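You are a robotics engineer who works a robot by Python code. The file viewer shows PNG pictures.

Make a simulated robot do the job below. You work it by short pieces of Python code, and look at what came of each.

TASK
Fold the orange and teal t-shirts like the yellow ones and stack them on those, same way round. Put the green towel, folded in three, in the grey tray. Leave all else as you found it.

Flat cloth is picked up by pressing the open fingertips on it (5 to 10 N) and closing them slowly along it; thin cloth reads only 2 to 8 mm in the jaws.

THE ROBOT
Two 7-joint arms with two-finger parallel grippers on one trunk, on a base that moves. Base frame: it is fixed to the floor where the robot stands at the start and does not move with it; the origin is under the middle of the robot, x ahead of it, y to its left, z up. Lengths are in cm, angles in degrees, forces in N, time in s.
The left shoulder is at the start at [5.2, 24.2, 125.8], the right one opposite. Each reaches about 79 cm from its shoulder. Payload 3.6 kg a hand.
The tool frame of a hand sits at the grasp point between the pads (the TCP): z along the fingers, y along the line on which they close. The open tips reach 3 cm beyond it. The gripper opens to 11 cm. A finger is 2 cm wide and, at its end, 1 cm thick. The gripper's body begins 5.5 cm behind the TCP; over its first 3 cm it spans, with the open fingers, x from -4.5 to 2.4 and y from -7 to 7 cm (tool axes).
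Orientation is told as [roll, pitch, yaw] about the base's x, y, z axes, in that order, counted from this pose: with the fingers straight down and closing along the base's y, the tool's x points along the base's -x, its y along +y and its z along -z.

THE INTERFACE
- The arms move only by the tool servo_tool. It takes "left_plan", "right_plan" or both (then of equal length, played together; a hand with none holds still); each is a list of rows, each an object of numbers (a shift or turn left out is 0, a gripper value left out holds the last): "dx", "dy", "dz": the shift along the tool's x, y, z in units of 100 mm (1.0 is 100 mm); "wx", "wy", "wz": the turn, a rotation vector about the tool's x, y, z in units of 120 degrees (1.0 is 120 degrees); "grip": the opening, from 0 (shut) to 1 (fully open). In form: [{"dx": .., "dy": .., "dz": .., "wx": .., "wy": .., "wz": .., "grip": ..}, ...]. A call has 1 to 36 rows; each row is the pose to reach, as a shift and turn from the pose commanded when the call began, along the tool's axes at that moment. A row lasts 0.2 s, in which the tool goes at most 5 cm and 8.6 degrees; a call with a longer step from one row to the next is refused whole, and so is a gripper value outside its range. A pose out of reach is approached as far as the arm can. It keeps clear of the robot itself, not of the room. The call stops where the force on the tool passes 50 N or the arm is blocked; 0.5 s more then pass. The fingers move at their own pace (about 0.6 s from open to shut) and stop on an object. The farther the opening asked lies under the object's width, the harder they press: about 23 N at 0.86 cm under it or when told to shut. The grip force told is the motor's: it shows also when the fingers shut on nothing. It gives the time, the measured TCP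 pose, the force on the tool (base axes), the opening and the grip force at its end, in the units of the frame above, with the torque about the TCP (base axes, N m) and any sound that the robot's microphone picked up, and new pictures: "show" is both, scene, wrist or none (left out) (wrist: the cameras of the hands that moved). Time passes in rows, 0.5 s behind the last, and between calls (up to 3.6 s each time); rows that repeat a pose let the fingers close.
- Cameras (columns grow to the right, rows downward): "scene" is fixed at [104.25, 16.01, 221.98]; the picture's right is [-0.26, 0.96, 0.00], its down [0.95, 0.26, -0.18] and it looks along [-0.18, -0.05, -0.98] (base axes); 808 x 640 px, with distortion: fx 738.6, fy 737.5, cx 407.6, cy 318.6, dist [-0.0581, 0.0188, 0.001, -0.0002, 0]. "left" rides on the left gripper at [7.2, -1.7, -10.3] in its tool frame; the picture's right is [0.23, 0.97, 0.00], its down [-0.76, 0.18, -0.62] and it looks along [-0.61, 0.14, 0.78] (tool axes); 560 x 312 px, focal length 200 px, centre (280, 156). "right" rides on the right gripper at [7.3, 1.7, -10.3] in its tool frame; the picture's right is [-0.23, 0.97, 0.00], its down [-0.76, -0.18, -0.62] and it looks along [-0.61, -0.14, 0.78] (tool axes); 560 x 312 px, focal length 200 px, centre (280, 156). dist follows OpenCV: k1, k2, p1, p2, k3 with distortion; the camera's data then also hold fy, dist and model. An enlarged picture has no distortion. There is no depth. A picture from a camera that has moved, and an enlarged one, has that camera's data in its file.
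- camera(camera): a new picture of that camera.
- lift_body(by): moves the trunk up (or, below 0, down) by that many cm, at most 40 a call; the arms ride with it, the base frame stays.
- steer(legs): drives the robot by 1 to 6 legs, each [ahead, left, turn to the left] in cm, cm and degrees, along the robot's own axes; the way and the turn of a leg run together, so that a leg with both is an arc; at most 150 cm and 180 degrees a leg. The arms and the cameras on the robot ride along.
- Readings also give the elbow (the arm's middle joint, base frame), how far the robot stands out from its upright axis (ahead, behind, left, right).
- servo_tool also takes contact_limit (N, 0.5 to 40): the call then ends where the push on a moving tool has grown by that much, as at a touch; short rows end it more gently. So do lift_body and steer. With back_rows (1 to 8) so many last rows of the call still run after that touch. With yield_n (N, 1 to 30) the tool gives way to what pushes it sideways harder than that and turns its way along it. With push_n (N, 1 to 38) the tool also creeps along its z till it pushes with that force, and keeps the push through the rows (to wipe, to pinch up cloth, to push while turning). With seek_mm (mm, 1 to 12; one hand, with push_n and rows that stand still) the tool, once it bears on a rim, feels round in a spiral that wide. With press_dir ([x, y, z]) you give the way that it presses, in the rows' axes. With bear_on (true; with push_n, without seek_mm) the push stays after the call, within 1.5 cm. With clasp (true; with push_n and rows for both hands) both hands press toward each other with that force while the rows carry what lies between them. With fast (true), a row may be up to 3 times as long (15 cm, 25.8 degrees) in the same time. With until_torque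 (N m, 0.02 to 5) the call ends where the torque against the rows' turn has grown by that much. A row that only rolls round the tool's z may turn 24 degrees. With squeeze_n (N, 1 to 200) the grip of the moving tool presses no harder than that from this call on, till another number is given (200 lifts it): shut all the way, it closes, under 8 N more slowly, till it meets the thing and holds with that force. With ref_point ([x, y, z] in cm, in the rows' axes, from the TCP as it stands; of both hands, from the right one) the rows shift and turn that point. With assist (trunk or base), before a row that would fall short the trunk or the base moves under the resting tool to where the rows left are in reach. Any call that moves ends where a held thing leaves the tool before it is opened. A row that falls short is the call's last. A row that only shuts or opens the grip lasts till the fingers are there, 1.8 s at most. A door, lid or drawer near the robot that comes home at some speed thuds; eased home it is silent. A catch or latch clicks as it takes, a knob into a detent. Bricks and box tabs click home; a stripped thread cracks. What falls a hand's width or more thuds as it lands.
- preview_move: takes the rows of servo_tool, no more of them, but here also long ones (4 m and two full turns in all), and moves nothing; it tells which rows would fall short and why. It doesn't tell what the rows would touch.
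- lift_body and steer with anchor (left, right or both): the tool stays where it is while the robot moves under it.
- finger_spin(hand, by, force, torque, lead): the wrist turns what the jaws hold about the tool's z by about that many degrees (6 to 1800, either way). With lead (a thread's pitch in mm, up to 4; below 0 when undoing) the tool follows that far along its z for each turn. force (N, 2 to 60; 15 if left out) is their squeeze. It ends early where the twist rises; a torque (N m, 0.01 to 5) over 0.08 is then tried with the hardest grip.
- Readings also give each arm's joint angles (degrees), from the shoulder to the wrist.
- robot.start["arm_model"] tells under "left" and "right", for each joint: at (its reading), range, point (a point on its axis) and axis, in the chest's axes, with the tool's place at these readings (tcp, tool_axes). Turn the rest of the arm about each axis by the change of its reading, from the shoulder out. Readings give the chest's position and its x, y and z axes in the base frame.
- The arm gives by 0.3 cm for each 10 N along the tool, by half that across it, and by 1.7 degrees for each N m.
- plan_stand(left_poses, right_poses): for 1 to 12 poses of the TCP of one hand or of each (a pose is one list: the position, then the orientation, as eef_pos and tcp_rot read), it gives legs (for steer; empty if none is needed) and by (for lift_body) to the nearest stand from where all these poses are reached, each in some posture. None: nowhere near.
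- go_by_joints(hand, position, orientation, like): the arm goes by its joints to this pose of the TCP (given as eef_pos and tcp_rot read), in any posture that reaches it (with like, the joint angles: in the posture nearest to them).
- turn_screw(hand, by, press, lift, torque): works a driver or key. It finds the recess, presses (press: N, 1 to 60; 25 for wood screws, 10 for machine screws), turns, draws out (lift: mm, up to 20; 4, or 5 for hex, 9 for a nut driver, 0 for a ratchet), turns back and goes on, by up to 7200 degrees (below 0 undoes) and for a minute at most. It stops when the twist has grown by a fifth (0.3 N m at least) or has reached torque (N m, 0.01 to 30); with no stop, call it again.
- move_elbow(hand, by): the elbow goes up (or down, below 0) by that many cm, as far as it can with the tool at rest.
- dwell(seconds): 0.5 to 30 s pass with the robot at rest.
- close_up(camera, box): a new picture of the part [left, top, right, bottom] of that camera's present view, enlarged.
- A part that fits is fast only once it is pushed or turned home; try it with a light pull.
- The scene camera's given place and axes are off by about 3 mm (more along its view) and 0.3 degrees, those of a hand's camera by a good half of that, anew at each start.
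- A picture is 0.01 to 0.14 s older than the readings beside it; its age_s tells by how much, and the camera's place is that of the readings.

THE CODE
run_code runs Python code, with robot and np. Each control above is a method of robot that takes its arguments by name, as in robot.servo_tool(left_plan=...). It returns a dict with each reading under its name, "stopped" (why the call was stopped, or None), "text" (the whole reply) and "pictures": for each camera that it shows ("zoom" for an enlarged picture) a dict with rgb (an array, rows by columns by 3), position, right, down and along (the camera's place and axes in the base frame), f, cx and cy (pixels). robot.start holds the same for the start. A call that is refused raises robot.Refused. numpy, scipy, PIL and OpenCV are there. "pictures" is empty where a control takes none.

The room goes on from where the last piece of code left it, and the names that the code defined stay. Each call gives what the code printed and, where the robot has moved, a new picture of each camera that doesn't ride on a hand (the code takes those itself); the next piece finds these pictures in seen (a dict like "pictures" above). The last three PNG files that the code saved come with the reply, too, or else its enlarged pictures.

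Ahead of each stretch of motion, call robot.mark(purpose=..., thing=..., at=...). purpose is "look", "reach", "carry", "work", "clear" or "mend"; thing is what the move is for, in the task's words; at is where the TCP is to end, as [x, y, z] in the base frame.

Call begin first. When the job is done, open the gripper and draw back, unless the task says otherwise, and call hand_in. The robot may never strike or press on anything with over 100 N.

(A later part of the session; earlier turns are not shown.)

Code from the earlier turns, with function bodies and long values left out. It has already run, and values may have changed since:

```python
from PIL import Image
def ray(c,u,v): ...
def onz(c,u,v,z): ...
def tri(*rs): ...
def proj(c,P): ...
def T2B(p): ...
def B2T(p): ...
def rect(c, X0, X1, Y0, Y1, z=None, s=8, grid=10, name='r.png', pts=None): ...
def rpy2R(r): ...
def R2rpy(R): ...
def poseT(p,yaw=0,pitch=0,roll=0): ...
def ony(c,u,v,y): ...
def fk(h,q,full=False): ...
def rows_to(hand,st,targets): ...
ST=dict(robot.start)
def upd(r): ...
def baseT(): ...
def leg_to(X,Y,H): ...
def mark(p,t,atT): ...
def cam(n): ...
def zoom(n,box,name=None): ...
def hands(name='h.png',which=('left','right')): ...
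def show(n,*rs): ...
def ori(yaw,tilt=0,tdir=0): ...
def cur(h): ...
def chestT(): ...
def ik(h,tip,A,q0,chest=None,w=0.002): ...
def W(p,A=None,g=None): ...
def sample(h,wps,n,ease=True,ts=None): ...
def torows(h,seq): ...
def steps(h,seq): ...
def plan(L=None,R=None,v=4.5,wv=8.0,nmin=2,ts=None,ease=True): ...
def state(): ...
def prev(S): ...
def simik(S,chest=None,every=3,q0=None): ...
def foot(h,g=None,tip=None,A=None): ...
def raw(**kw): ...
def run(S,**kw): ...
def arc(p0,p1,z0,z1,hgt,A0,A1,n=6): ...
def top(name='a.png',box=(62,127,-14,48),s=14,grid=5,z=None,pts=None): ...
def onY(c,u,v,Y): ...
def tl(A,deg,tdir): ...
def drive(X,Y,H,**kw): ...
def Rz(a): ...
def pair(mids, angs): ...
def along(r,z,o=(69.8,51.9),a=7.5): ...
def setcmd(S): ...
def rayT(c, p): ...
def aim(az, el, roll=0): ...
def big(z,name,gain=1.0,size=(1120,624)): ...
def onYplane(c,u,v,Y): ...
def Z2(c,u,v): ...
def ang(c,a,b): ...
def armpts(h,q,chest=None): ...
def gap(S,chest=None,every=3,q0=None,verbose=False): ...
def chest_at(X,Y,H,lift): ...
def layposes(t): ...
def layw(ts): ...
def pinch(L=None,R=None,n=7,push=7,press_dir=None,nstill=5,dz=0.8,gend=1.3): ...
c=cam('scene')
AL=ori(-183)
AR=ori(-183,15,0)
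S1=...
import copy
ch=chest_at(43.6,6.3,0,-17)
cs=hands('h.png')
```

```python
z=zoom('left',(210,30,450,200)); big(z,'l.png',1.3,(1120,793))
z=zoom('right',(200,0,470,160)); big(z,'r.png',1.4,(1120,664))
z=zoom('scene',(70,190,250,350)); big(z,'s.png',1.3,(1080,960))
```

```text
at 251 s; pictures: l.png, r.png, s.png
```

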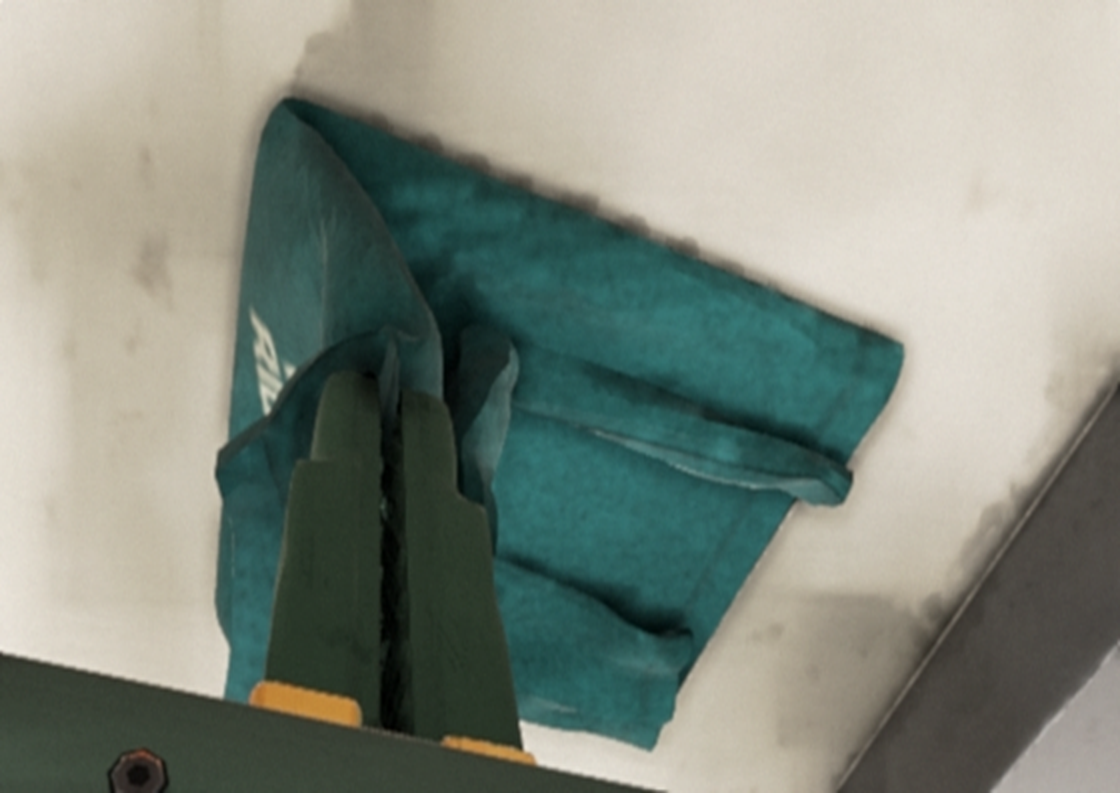

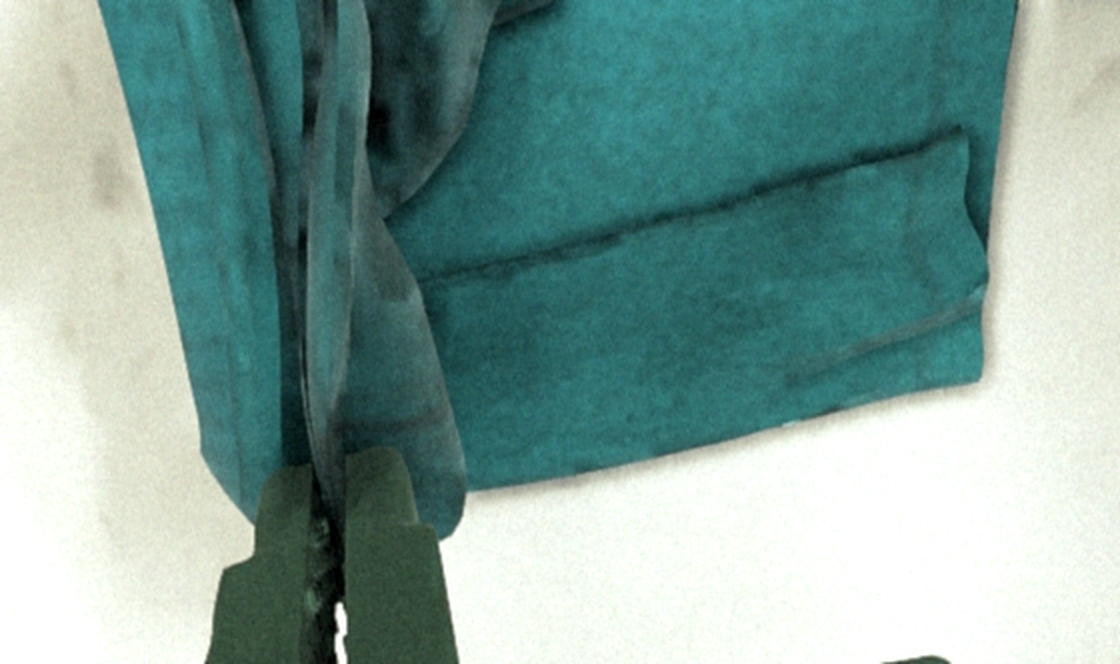

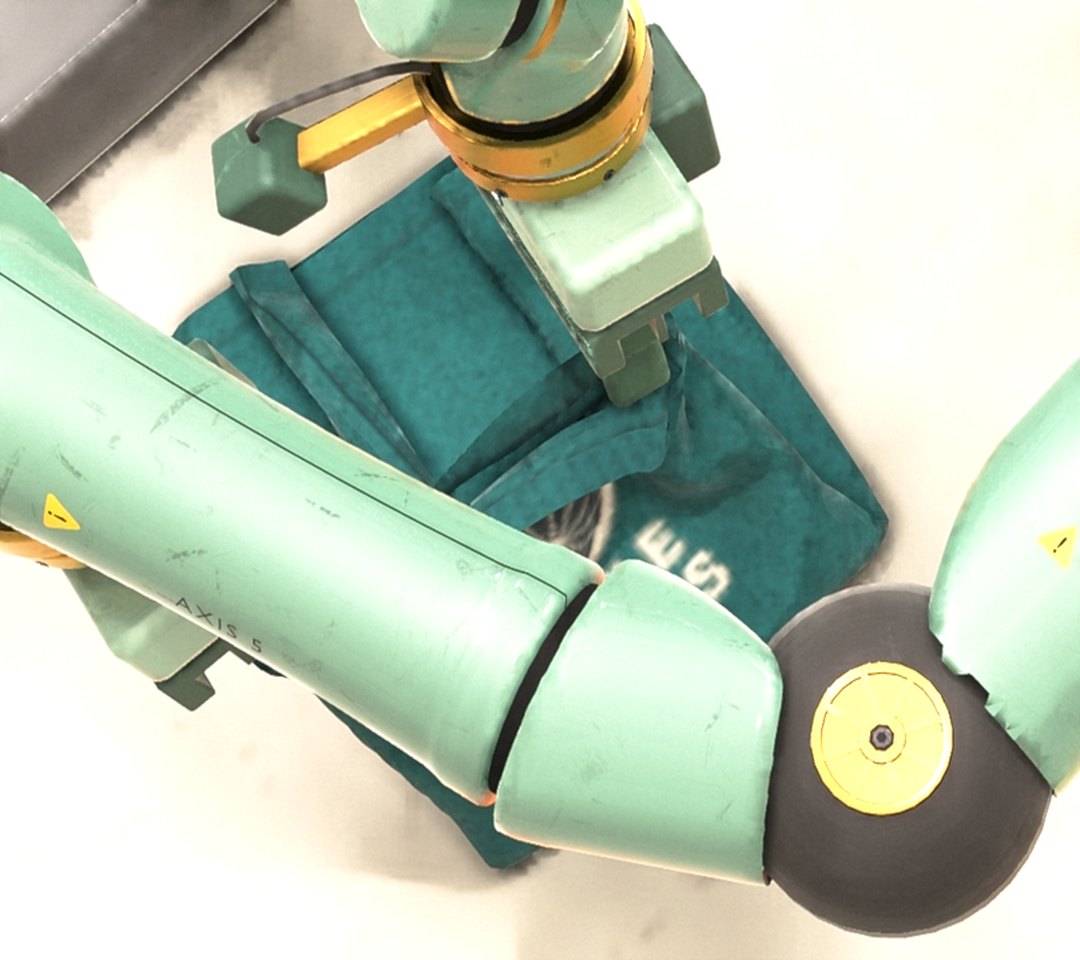

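```python
print('far',onz(cs[0],*Z2(cs[0],846,207),80.3) if False else '')
```

```text
far
at 251 s; pictures: none, as the robot has not moved
```

```python
for nm,c,u,v in(('far hem',cs[0],846,207),('near hem L',cs[0],710,380),('near hem R',cs[1],885,806-624),('far fold',cs[0],512,102)):
    print(nm,B2T(onz(c,u/2,v/2,80.4)).round(1))
```

```text
far hem [98.8 -2.7 80.4]
near hem L [81.5 -1.1 80.4]
near hem R [81.4 -0.9 80.4]
far fold [100.3  19.5  80.4]
at 251 s; pictures: none, as the robot has not moved
```

```python
S=plan(L=[W((98.2,9,91.3),tl(AL,14,90)),W((97.6,4.5,87.0),tl(AL,19,90)),W((97.2,0.9,82.6),tl(AL,23,90))],
       R=[W((84.6,10.4,91.5),tl(AR,15,90)),W((84.0,6.1,87.2),tl(AR,21,90)),W((83.65,2.6,82.8),tl(AR,26,90))],v=2.6)
print(len(S['left']),prev(S),gap(S))
run(S); state()
cs=hands('h.png')
z=zoom('scene',(70,190,250,350)); big(z,'s.png',1.2,(1080,960))
```

```text
10 every row is in reach [2.3, 2.4, 2.4, 2.3, 2.3]
left tip [97.18  0.95 82.59] yaw 177 z [ 0.01  0.39 -0.92] open 0.26 gf 23.3 F [-0.5  0.2 -0.2] q [  96  -20  -90   45  125 -137  -67] elb [ 82.  17. 105.]
right tip [83.69  2.64 82.77] yaw 177 z [ 0.26  0.42 -0.87] open 0.46 gf 22.8 F [ 0.4 -0.2  1.1] q [  90   40  -92  138 -148   81   86] elb [ 79. -35. 102.]
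base [43.6  6.2  0. ] chest [ 52.5   6.6 109.2] t 254.4 stopped None
at 254 s; pictures: scene, h.png, s.png
```

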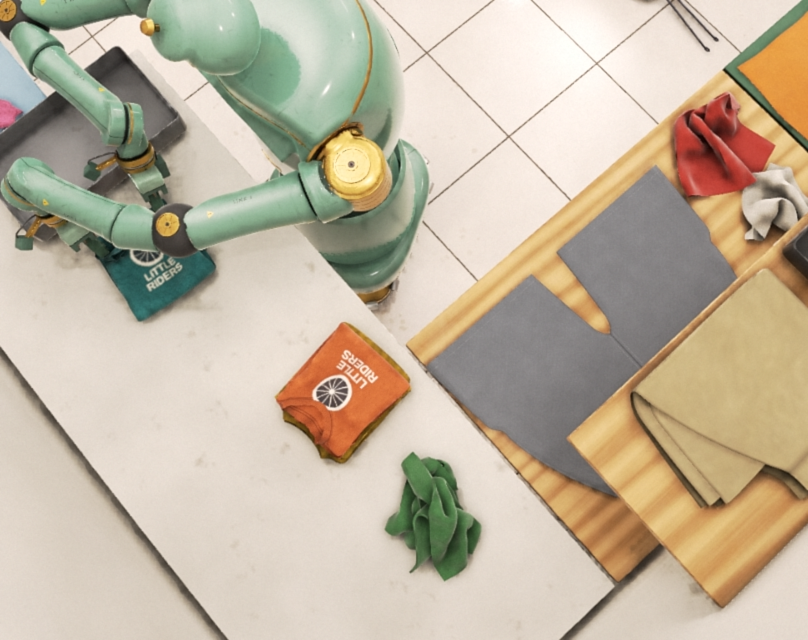

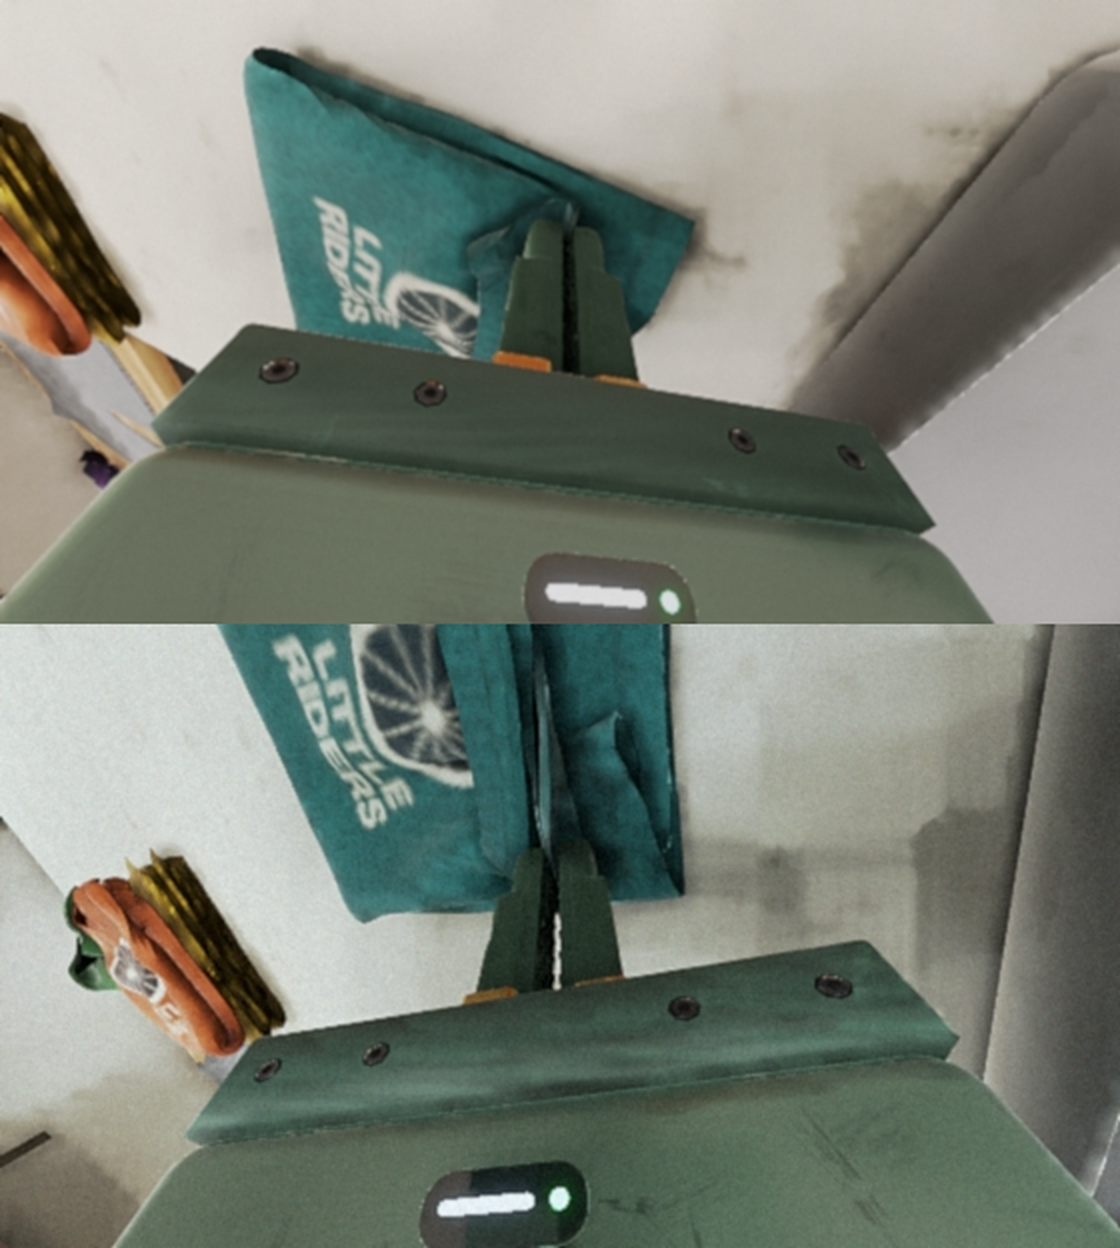

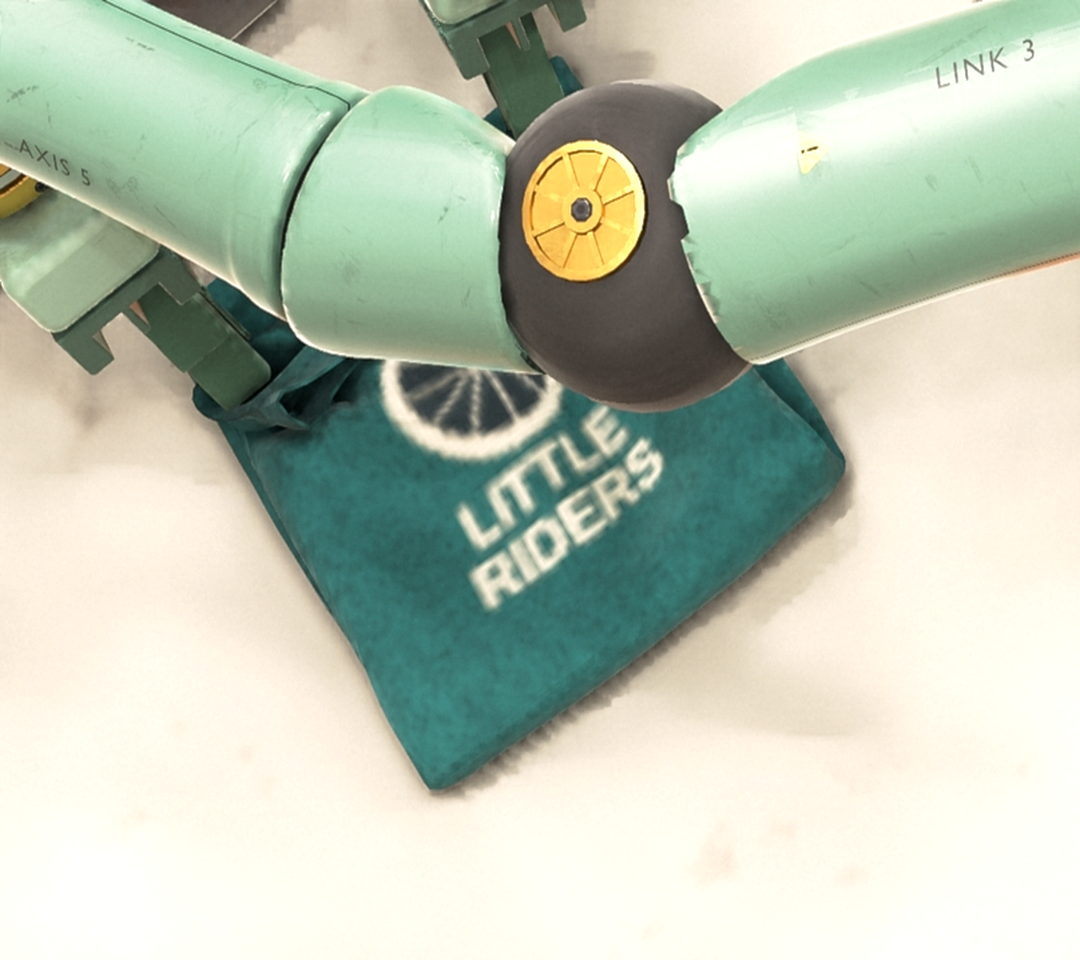

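```python
pl,_=cur('left');pr,_=cur('right')
S=plan(L=[W(pl+[0,-1.7,0.6],tl(AL,19,90),3.6),W(pl+[0,-3.5,4.0],tl(AL,9,90),5.0)],
       R=[W(pr+[0,-1.7,0.6],tl(AR,22,90),3.6),W(pr+[0,-3.5,4.0],tl(AR,12,90),5.0)],v=1.3,nmin=7)
print(len(S['left']),prev(S),gap(S))
mark('clear','teal t-shirt',pl+[0,-3.5,7])
run(S); state()
cs=hands('h.png')
z=zoom('scene',(70,190,250,350)); big(z,'s.png',1.2,(1080,960))
```

```text
7 every row is in reach [2.2, 2.3, 2.3, 2.3]
left tip [97.2  -2.55 86.62] yaw 177 z [-0.01  0.16 -0.99] open 4.87 gf 0.2 F [-0.  -0.1 -0.5] q [  99  -16  -81   51  123 -130  -70] elb [ 83.  19. 106.]
right tip [83.68 -0.88 86.69] yaw 177 z [ 0.26  0.21 -0.94] open 4.87 gf 0.0 F [ 0.2 -0.3  0.2] q [ 103   38  -92  139 -139   96   79] elb [ 81. -34. 108.]
base [43.6  6.2  0. ] chest [ 52.5   6.6 109.1] t 256.3 stopped None
at 256 s; pictures: scene, h.png, s.png
```

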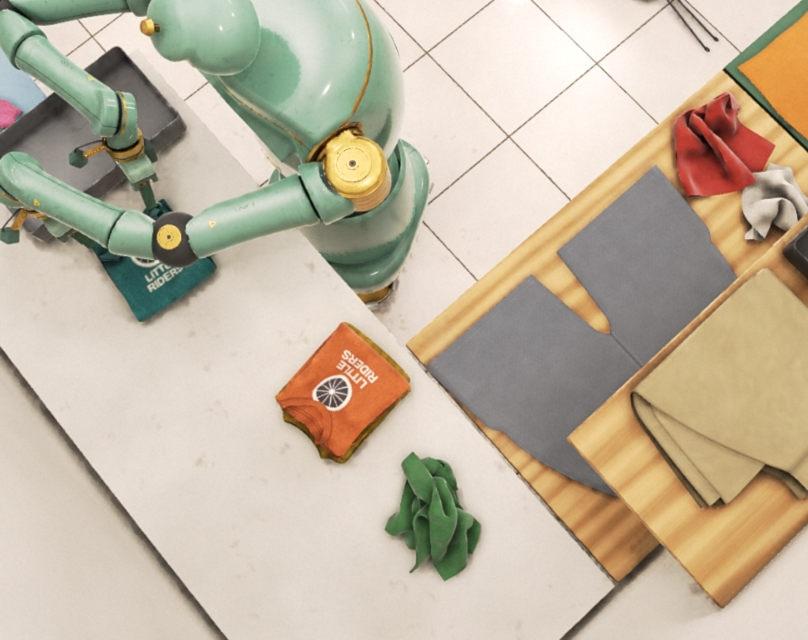

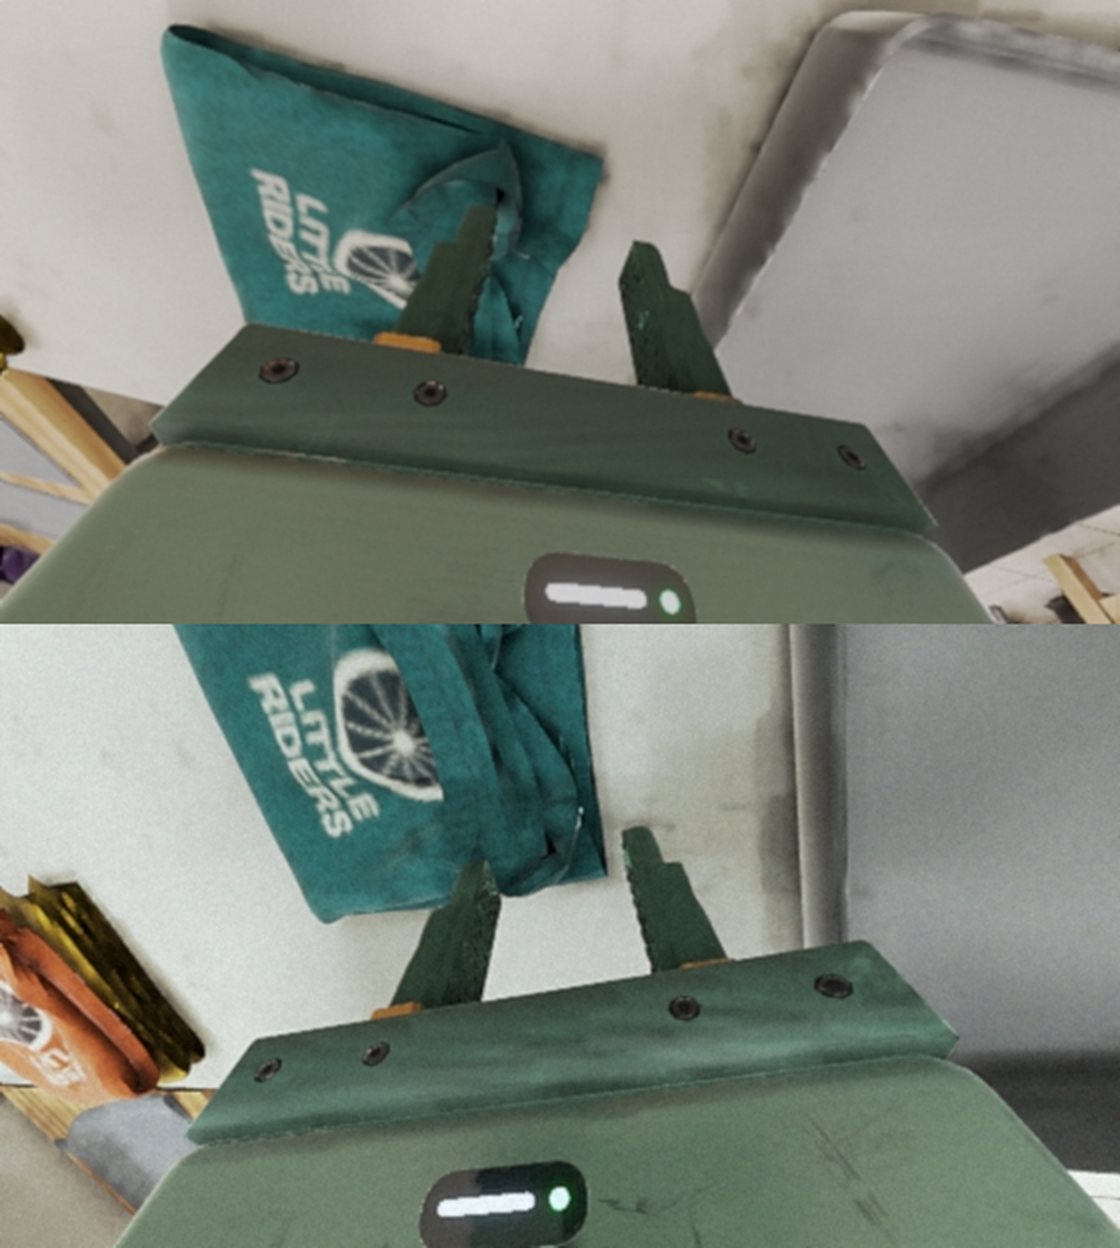

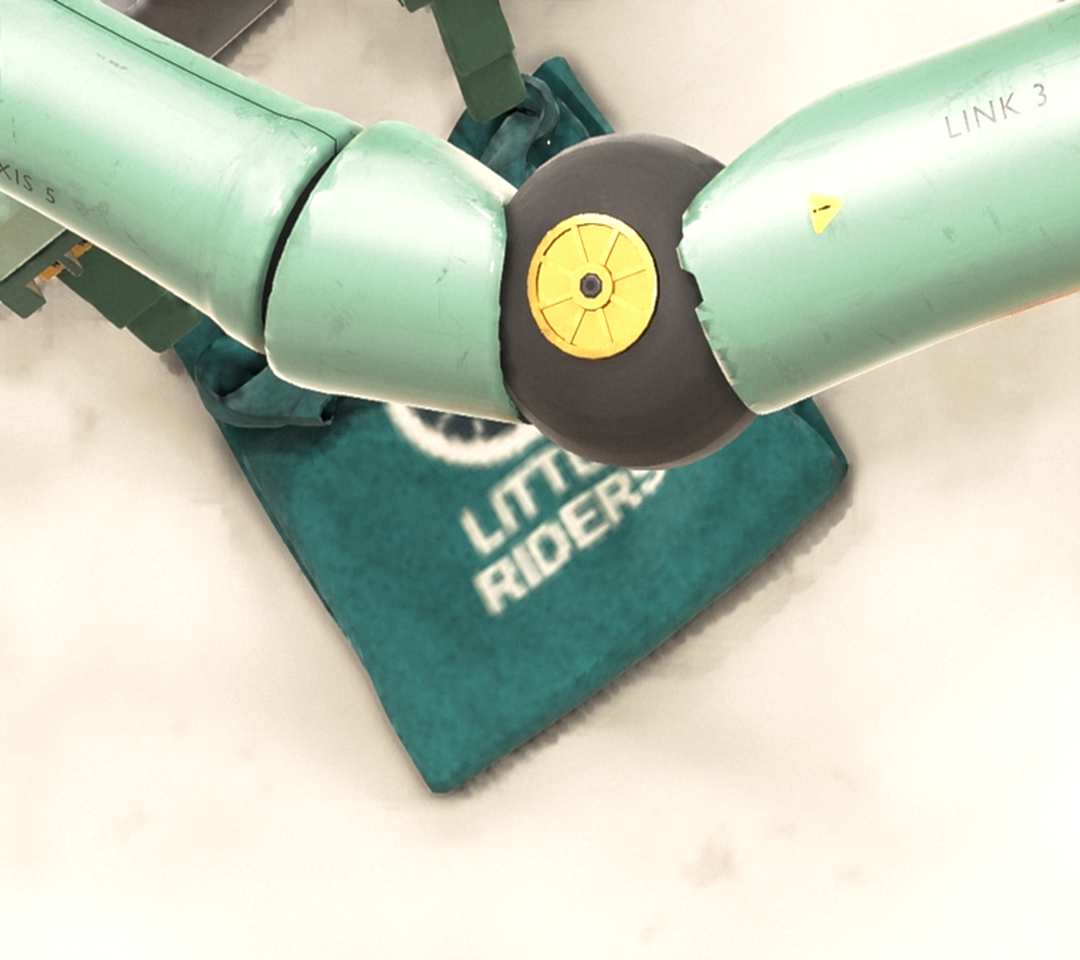

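```python
zl=zoom('left',(130,30,350,190)); big(zl,'l.png',1.5,(1100,800))
zr=zoom('right',(130,0,350,160)); big(zr,'r.png',1.5,(1100,800))
a=rect(cam('left'),78,104,-8,22,z=81.5,s=30,grid=2,name='a.png')
```

```text
at 256 s; pictures: l.png, r.png, a.png
```

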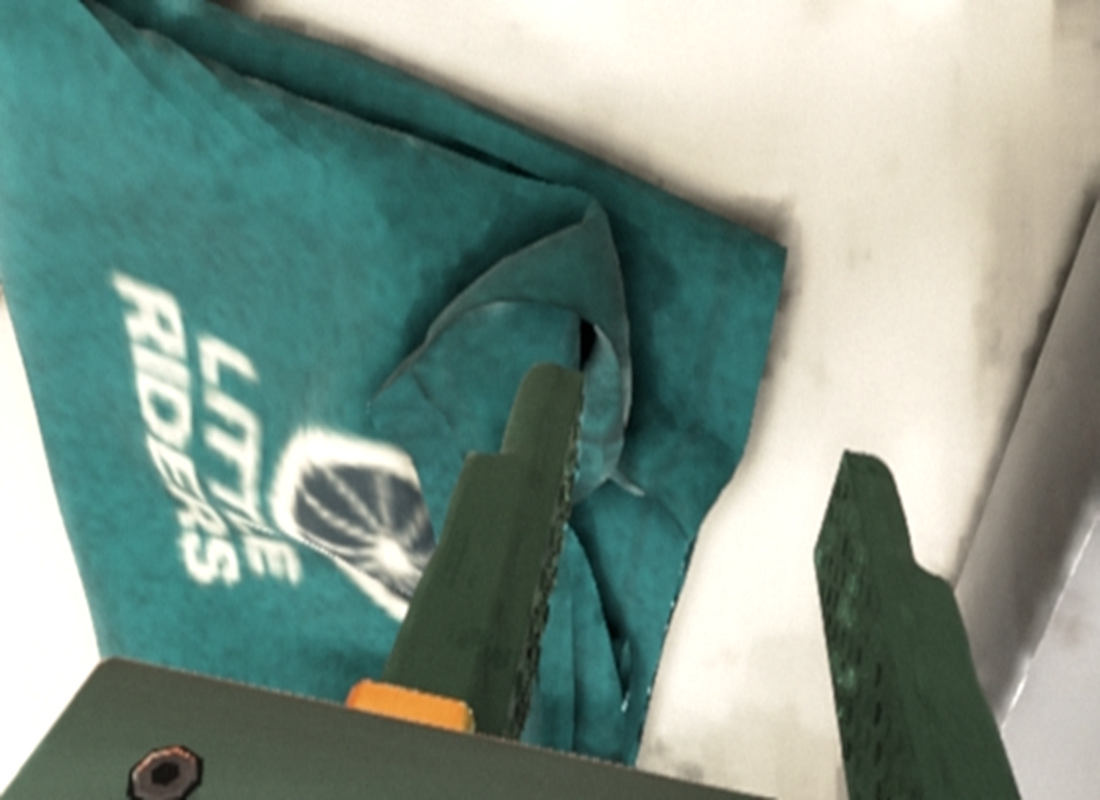

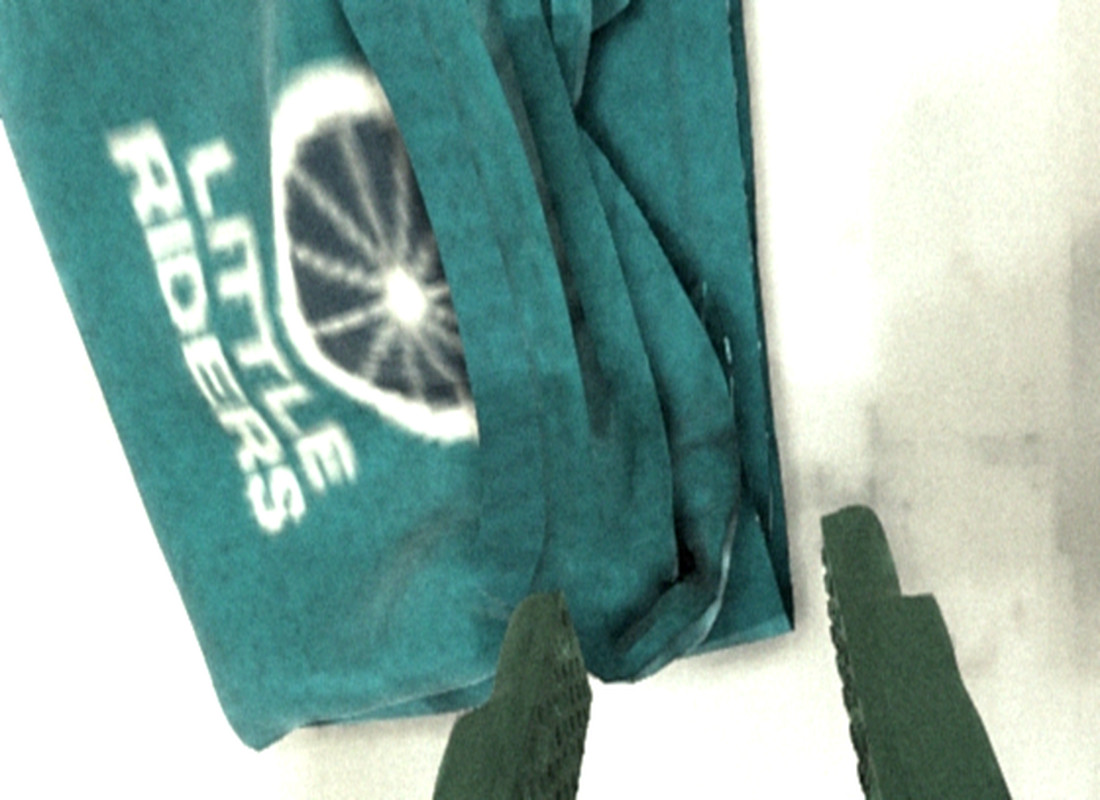

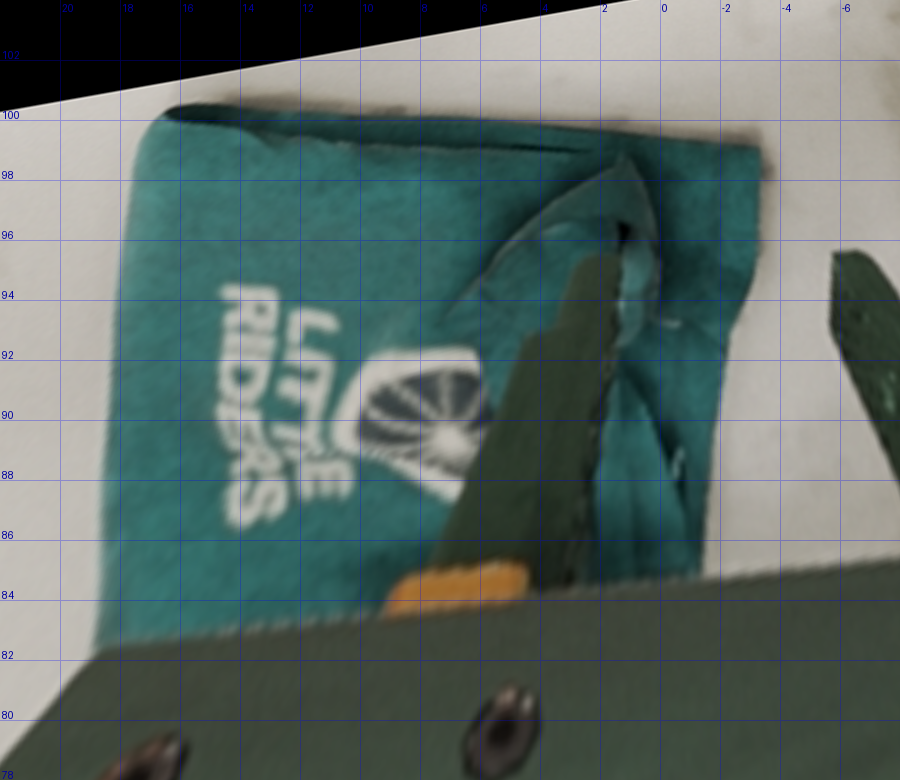

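```python
print(zl['rgb'].shape,zr['rgb'].shape,z['rgb'].shape)
def ZR(c,u,v,size): 
    h,w=c['rgb'].shape[:2]; return (c,u*w/size[0],v*h/size[1])
```

```text
(312, 560, 3) (312, 560, 3) (641, 808, 3)
at 256 s; pictures: none, as the robot has not moved
```

```python
def RR(c,u,v,size): return ray(*ZR(c,u,v,size))
for nm,a,b in(('far shoulder corner',(372,405),(332,421)),('far fold corner of flap',(597,205),(212,418)),('R of RIDERS',(113,275),(490,612))):
    p,e=tri(RR(zl,*a,(1100,800)),RR(z,*b,(1080,960))); print(nm,B2T(p).round(1),np.round(e,2))
for nm,a,b in(('hub',(390,555),(403,300)),('R',(113,275),(108,130))):
    p,e=tri(RR(zl,*a,(1100,800)),RR(zr,*b,(1100,800))); print(nm,B2T(p).round(1),np.round(e,2))
for zz in(82,83,84):
    print(zz,[B2T(onz(*ZR(zr,u,v,(1100,800)),zz)).round(1).tolist() for u,v in((345,0),(440,230),(478,440),(478,590),(600,680))])
cr=cam('right'); big(cr,'r.png',1.5,(1680,936))
a=rect(cr,76,100,-8,22,z=82.5,s=30,grid=2,name='a.png')
```

```text
far shoulder corner [95.2  5.7 84.4] [0.19 0.19]
far fold corner of flap [98.9  1.3 81.4] [0.13 0.13]
R of RIDERS [95.  13.8 82.3] [0.15 0.15]
hub [90.   6.6 82.5] [0.1 0.1]
R [95.  13.5 82.7] [0.06 0.06]
82 [[94.8, 6.3, 82.0], [90.9, 5.5, 82.0], [87.2, 6.0, 82.0], [84.3, 7.4, 82.0], [81.6, 4.3, 82.0]]
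83 [[94.4, 5.6, 83.0], [90.7, 4.9, 83.0], [87.2, 5.4, 83.0], [84.4, 6.7, 83.0], [81.9, 3.8, 83.0]]
84 [[94.0, 5.0, 84.0], [90.5, 4.2, 84.0], [87.2, 4.7, 84.0], [84.6, 5.9, 84.0], [82.2, 3.2, 84.0]]
at 256 s; pictures: r.png, a.png
```

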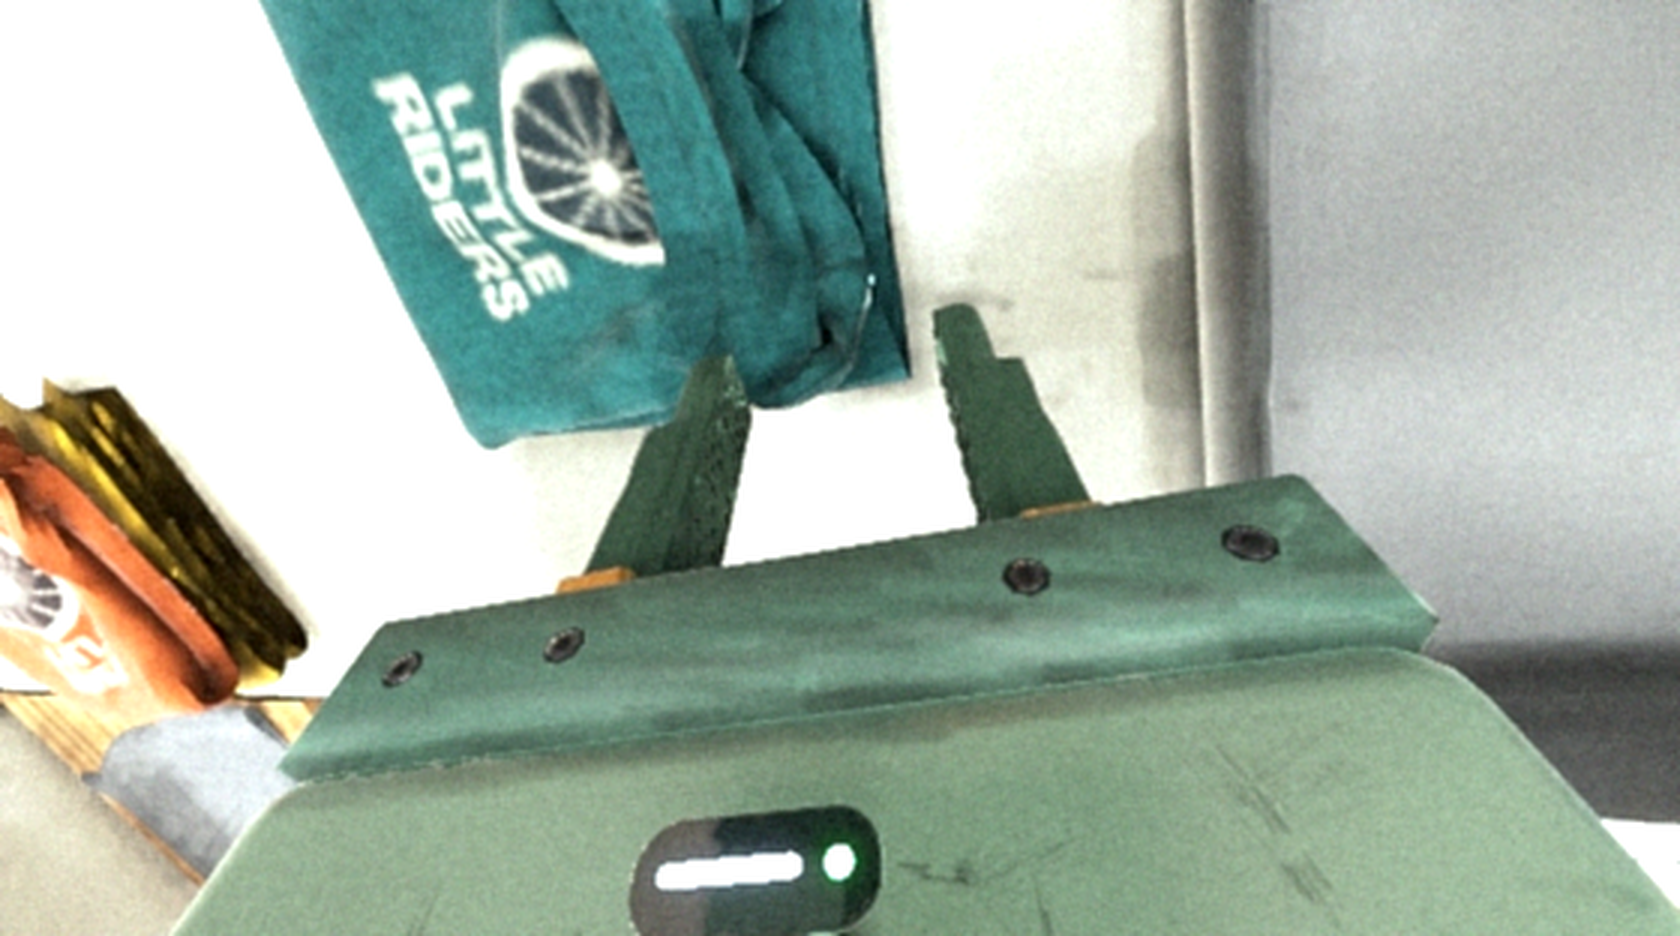

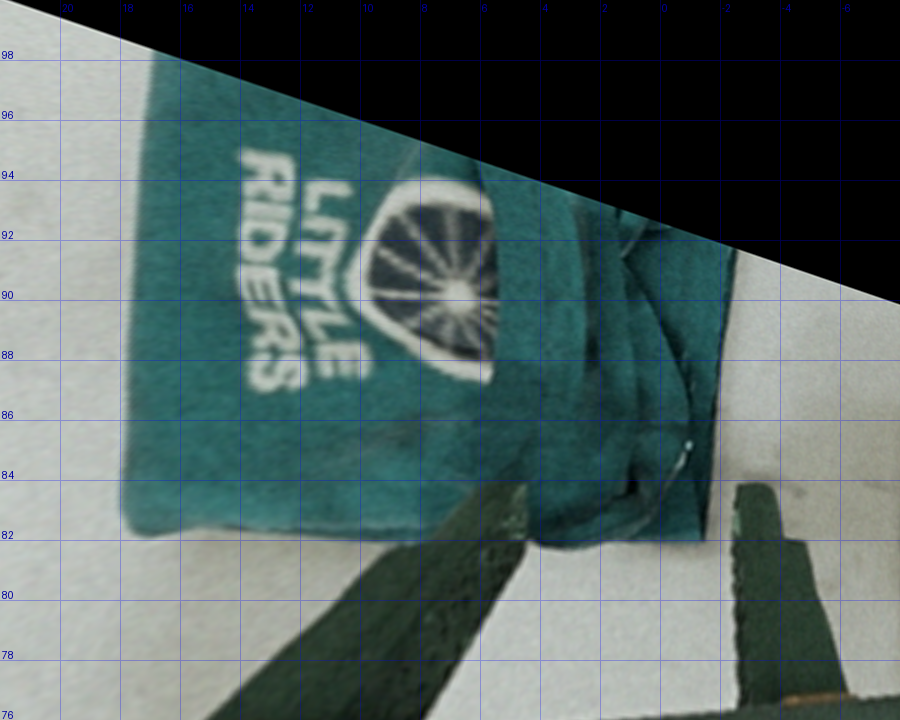

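```python
BL=ori(-183,11,180);BR=ori(-183,21,0)
def fp(X,Yface,z,A,g):  # waypoint from the +Y finger's inner tip edge
    y=A[:,1]*np.sign(A[1,1]); return W(np.array([X,Yface,z])-y*g/2,A,g)
L=[fp(95.6,5.5,86.8,tl(BL,-2,90),7.0),fp(95,7.6,84.8,tl(BL,-7,90),8.0),fp(95,7.3,82.7,tl(BL,-8,90),8.0)]
R=[fp(85.3,6.5,86.8,tl(BR,-2,90),7.0),fp(86,8.4,84.8,tl(BR,-7,90),8.0),fp(86,8.1,82.8,tl(BR,-8,90),8.0)]
S=plan(L=L,R=R,v=2.5)
print(len(S['left']),prev(S),gap(S)); simik(S)
for i in range(len(S['left'])):
    p,A,g=S['left'][i]; y=A[:,1]*np.sign(A[1,1]); print((p+y*g/2).round(1),(p-y*g/2).round(1))
```

```text
6 every row is in reach [2.6, 2.8, 2.1]
l 0 [97. -2. 87.] [  99  -14  -81   54  125 -130  -69] err 0.0 0.0 elb [ 84.  20. 106.]
l 3 [95.  3. 87.] [  94    2  -75   71  131 -126  -70] err 0.0 0.0 elb [ 85.  29. 104.]
l 5 [95.  3. 83.] [  87    5  -72   75  124 -121  -75] err 0.0 0.0 elb [ 84.  31. 100.]
r 0 [84. -0. 87.] [ 104   35  -93  138 -140   98   79] err 0.0 0.0 elb [ 82. -33. 109.]
r 3 [85.  4. 87.] [ 112   14 -100  126 -142  110   80] err 0.0 0.0 elb [ 85. -22. 113.]
r 5 [86.  4. 83.] [ 110    9 -105  122 -144  110   80] err 0.0 0.0 elb [ 86. -20. 111.]
[97.2  0.5 87.1] [96.9 -4.6 86.4]
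[96.6  2.3 87.1] [96.3 -3.6 86.7]
[96.   4.2 87. ] [95.7 -2.3 87. ]
[95.3  6.4 86.3] [94.9 -0.9 86.9]
[95.   7.6 83.9] [94.6 -0.4 85. ]
[95.   7.3 82.7] [94.6 -0.6 83.9]
at 256 s; pictures: scene
```

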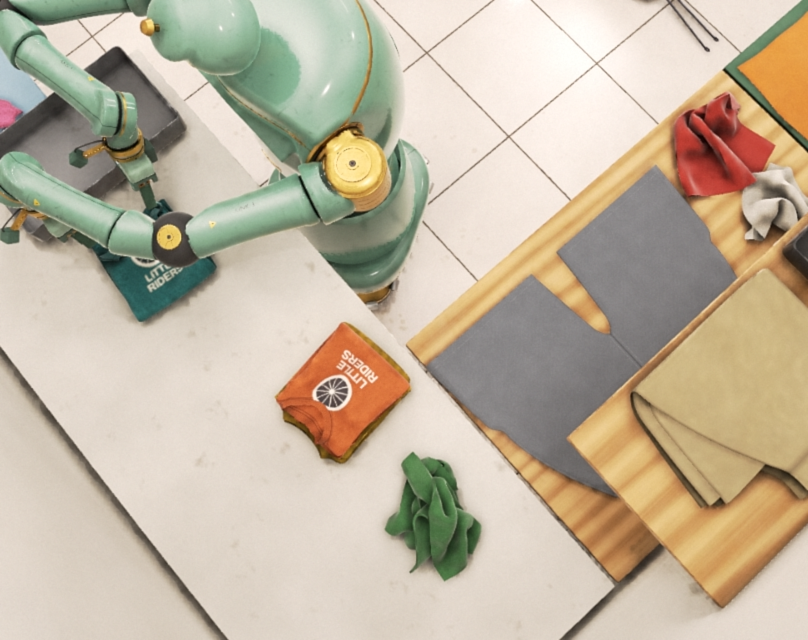

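```python
S=plan(L=L,R=R,v=2.0)
mark('mend','teal t-shirt collar',(95,3,86))
run(S); state()
cs=hands('h.png')
z=zoom('scene',(70,190,250,350)); big(z,'s.png',1.2,(1010,801))
```

```text
left tip [94.78  3.32 83.29] yaw 177 z [-0.19 -0.13 -0.97] open 7.97 gf 0.1 F [ 0.1  0.1 -0.1] q [  87    5  -72   76  124 -122  -74] elb [ 84.  31. 100.]
right tip [85.8   4.07 83.26] yaw 177 z [ 0.36 -0.14 -0.92] open 7.97 gf 0.1 F [-0.4 -0.1  0. ] q [ 111    9 -105  122 -144  110   80] elb [ 86. -20. 111.]
base [43.6  6.2  0. ] chest [ 52.5   6.6 109.1] t 258.5 stopped None
at 259 s; pictures: scene, h.png, s.png
```

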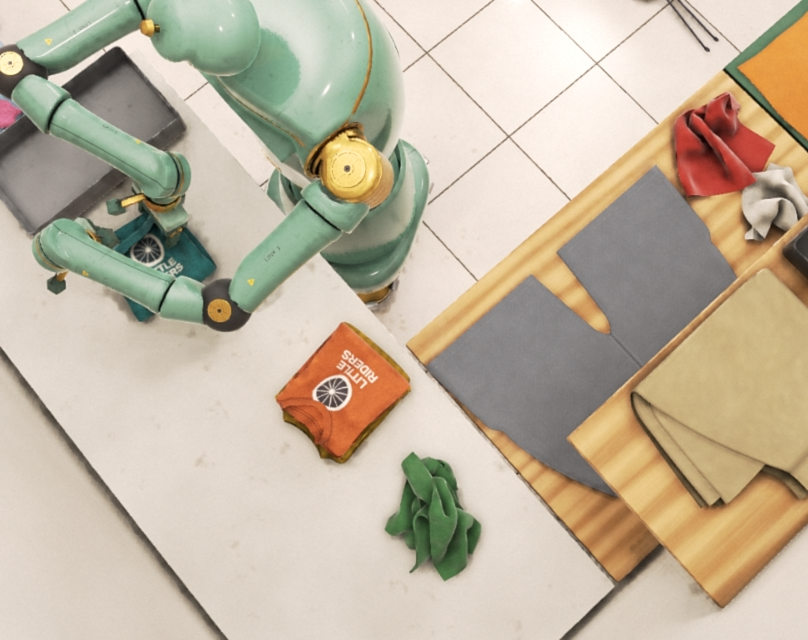

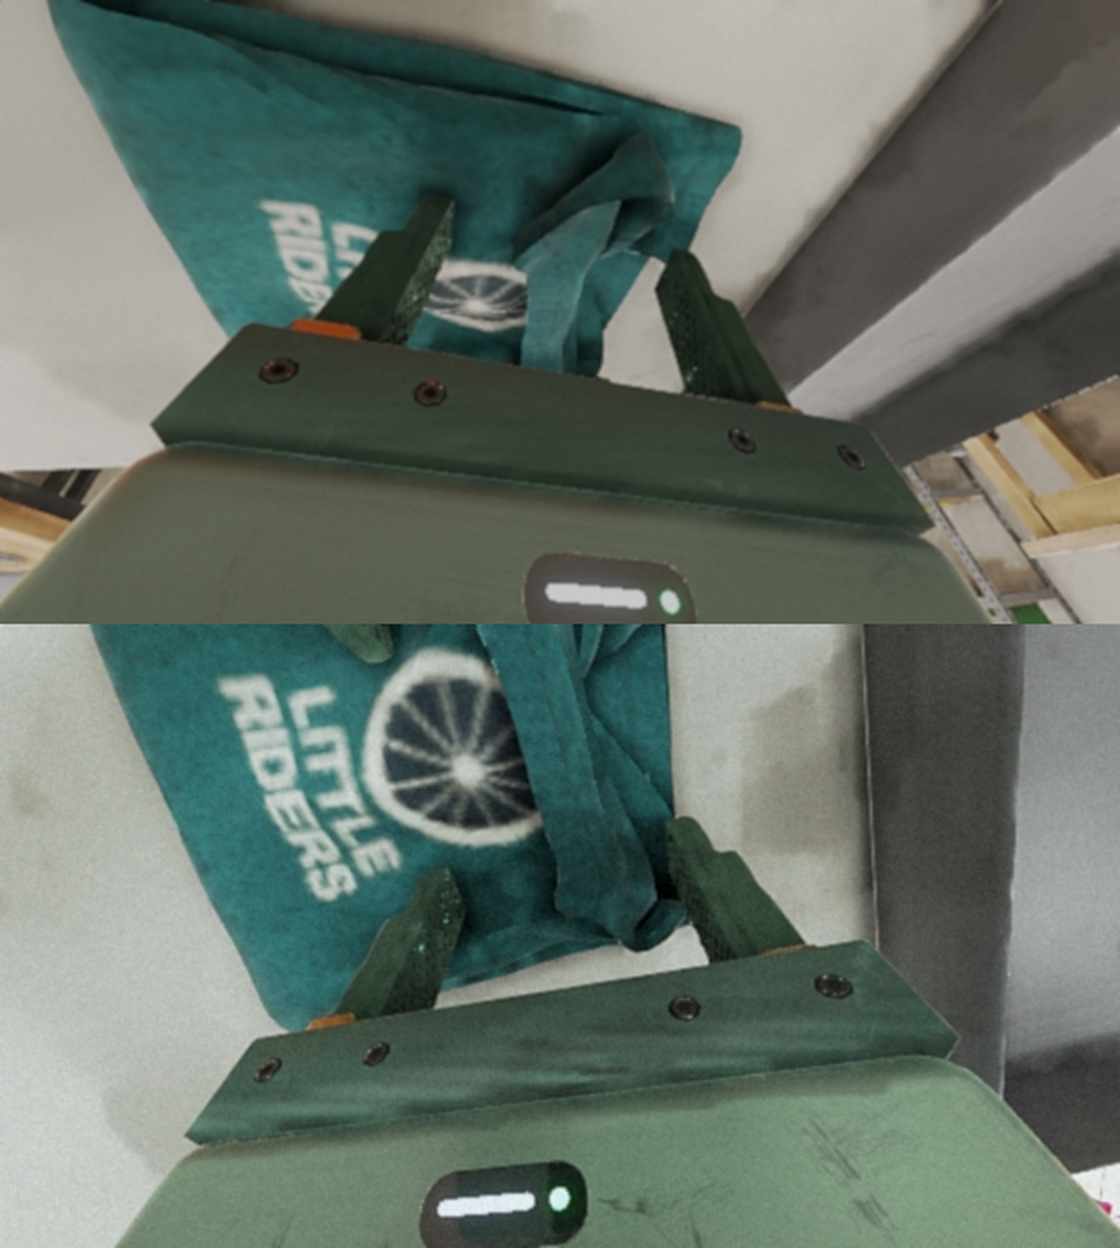

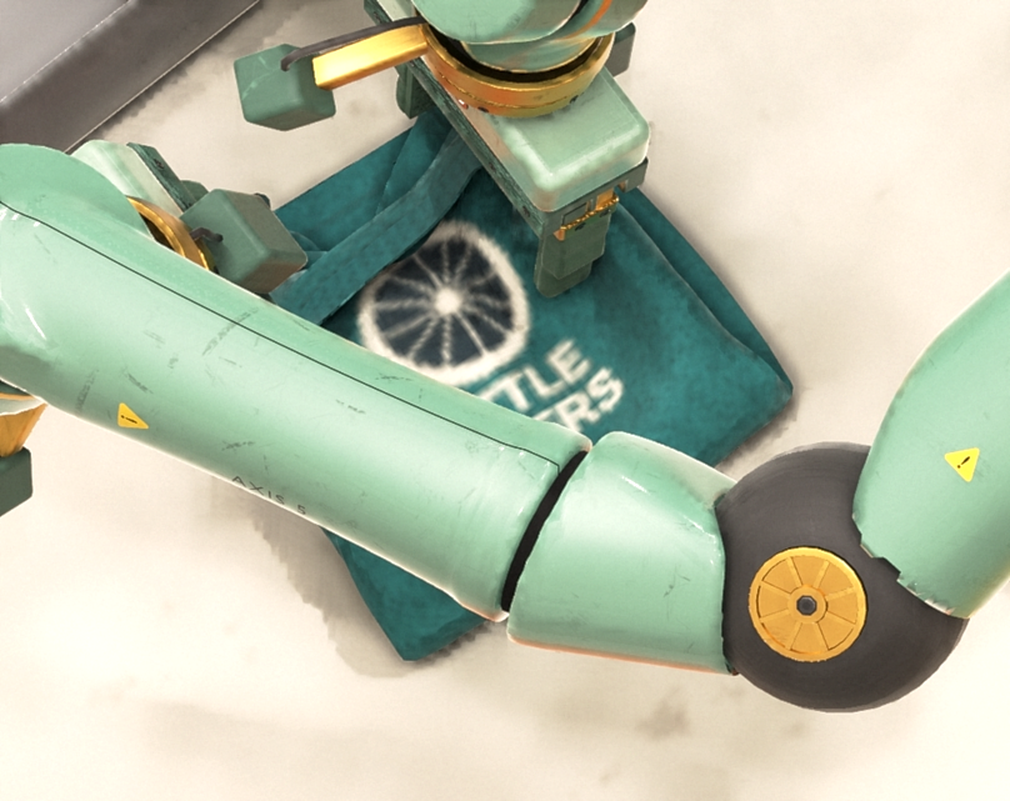

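```python
L=[fp(95,4.3,82.9,tl(BL,-8,90),7.5),fp(95,1.5,83.3,tl(BL,-7,90),6.3),fp(95.2,-1.4,83.3,tl(BL,-5,90),5.0),fp(96.3,-1.6,87.0,tl(ori(-183,8,180),0,90),5.0)]
R=[fp(86,5.2,82.9,tl(BR,-8,90),7.5),fp(85.8,2.5,83.3,tl(BR,-7,90),6.3),fp(85.6,-0.6,83.3,tl(BR,-5,90),5.0),fp(84.2,-0.6,87.0,tl(ori(-183,13,0),0,90),5.0)]
S=plan(L=L,R=R,v=1.7)
print(len(S['left']),prev(S),gap(S))
mark('mend','teal t-shirt collar',(96.3,-4,90))
run(S); state()
cs=hands('h.png')
z=zoom('scene',(70,190,250,350)); big(z,'s.png',1.2,(1010,801))
```

```text
13 every row is in reach [2.0, 2.2, 2.6, 2.1, 2.3, 2.3]
left tip [96.16 -4.11 86.97] yaw 177 z [-0.14 -0.01 -0.99] open 5.16 gf 0.1 F [ 0.2 -0.1 -0.4] q [  96  -15  -74   51  125 -127  -74] elb [ 84.  20. 105.]
right tip [84.14 -3.11 86.99] yaw 177 z [ 0.22 -0.   -0.97] open 5.16 gf 0.1 F [-0.3 -0.4 -0.1] q [ 112   32  -98  134 -133  104   74] elb [ 82. -32. 112.]
base [43.6  6.2  0. ] chest [ 52.5   6.6 109.1] t 261.5 stopped None
at 262 s; pictures: scene, h.png, s.png
```

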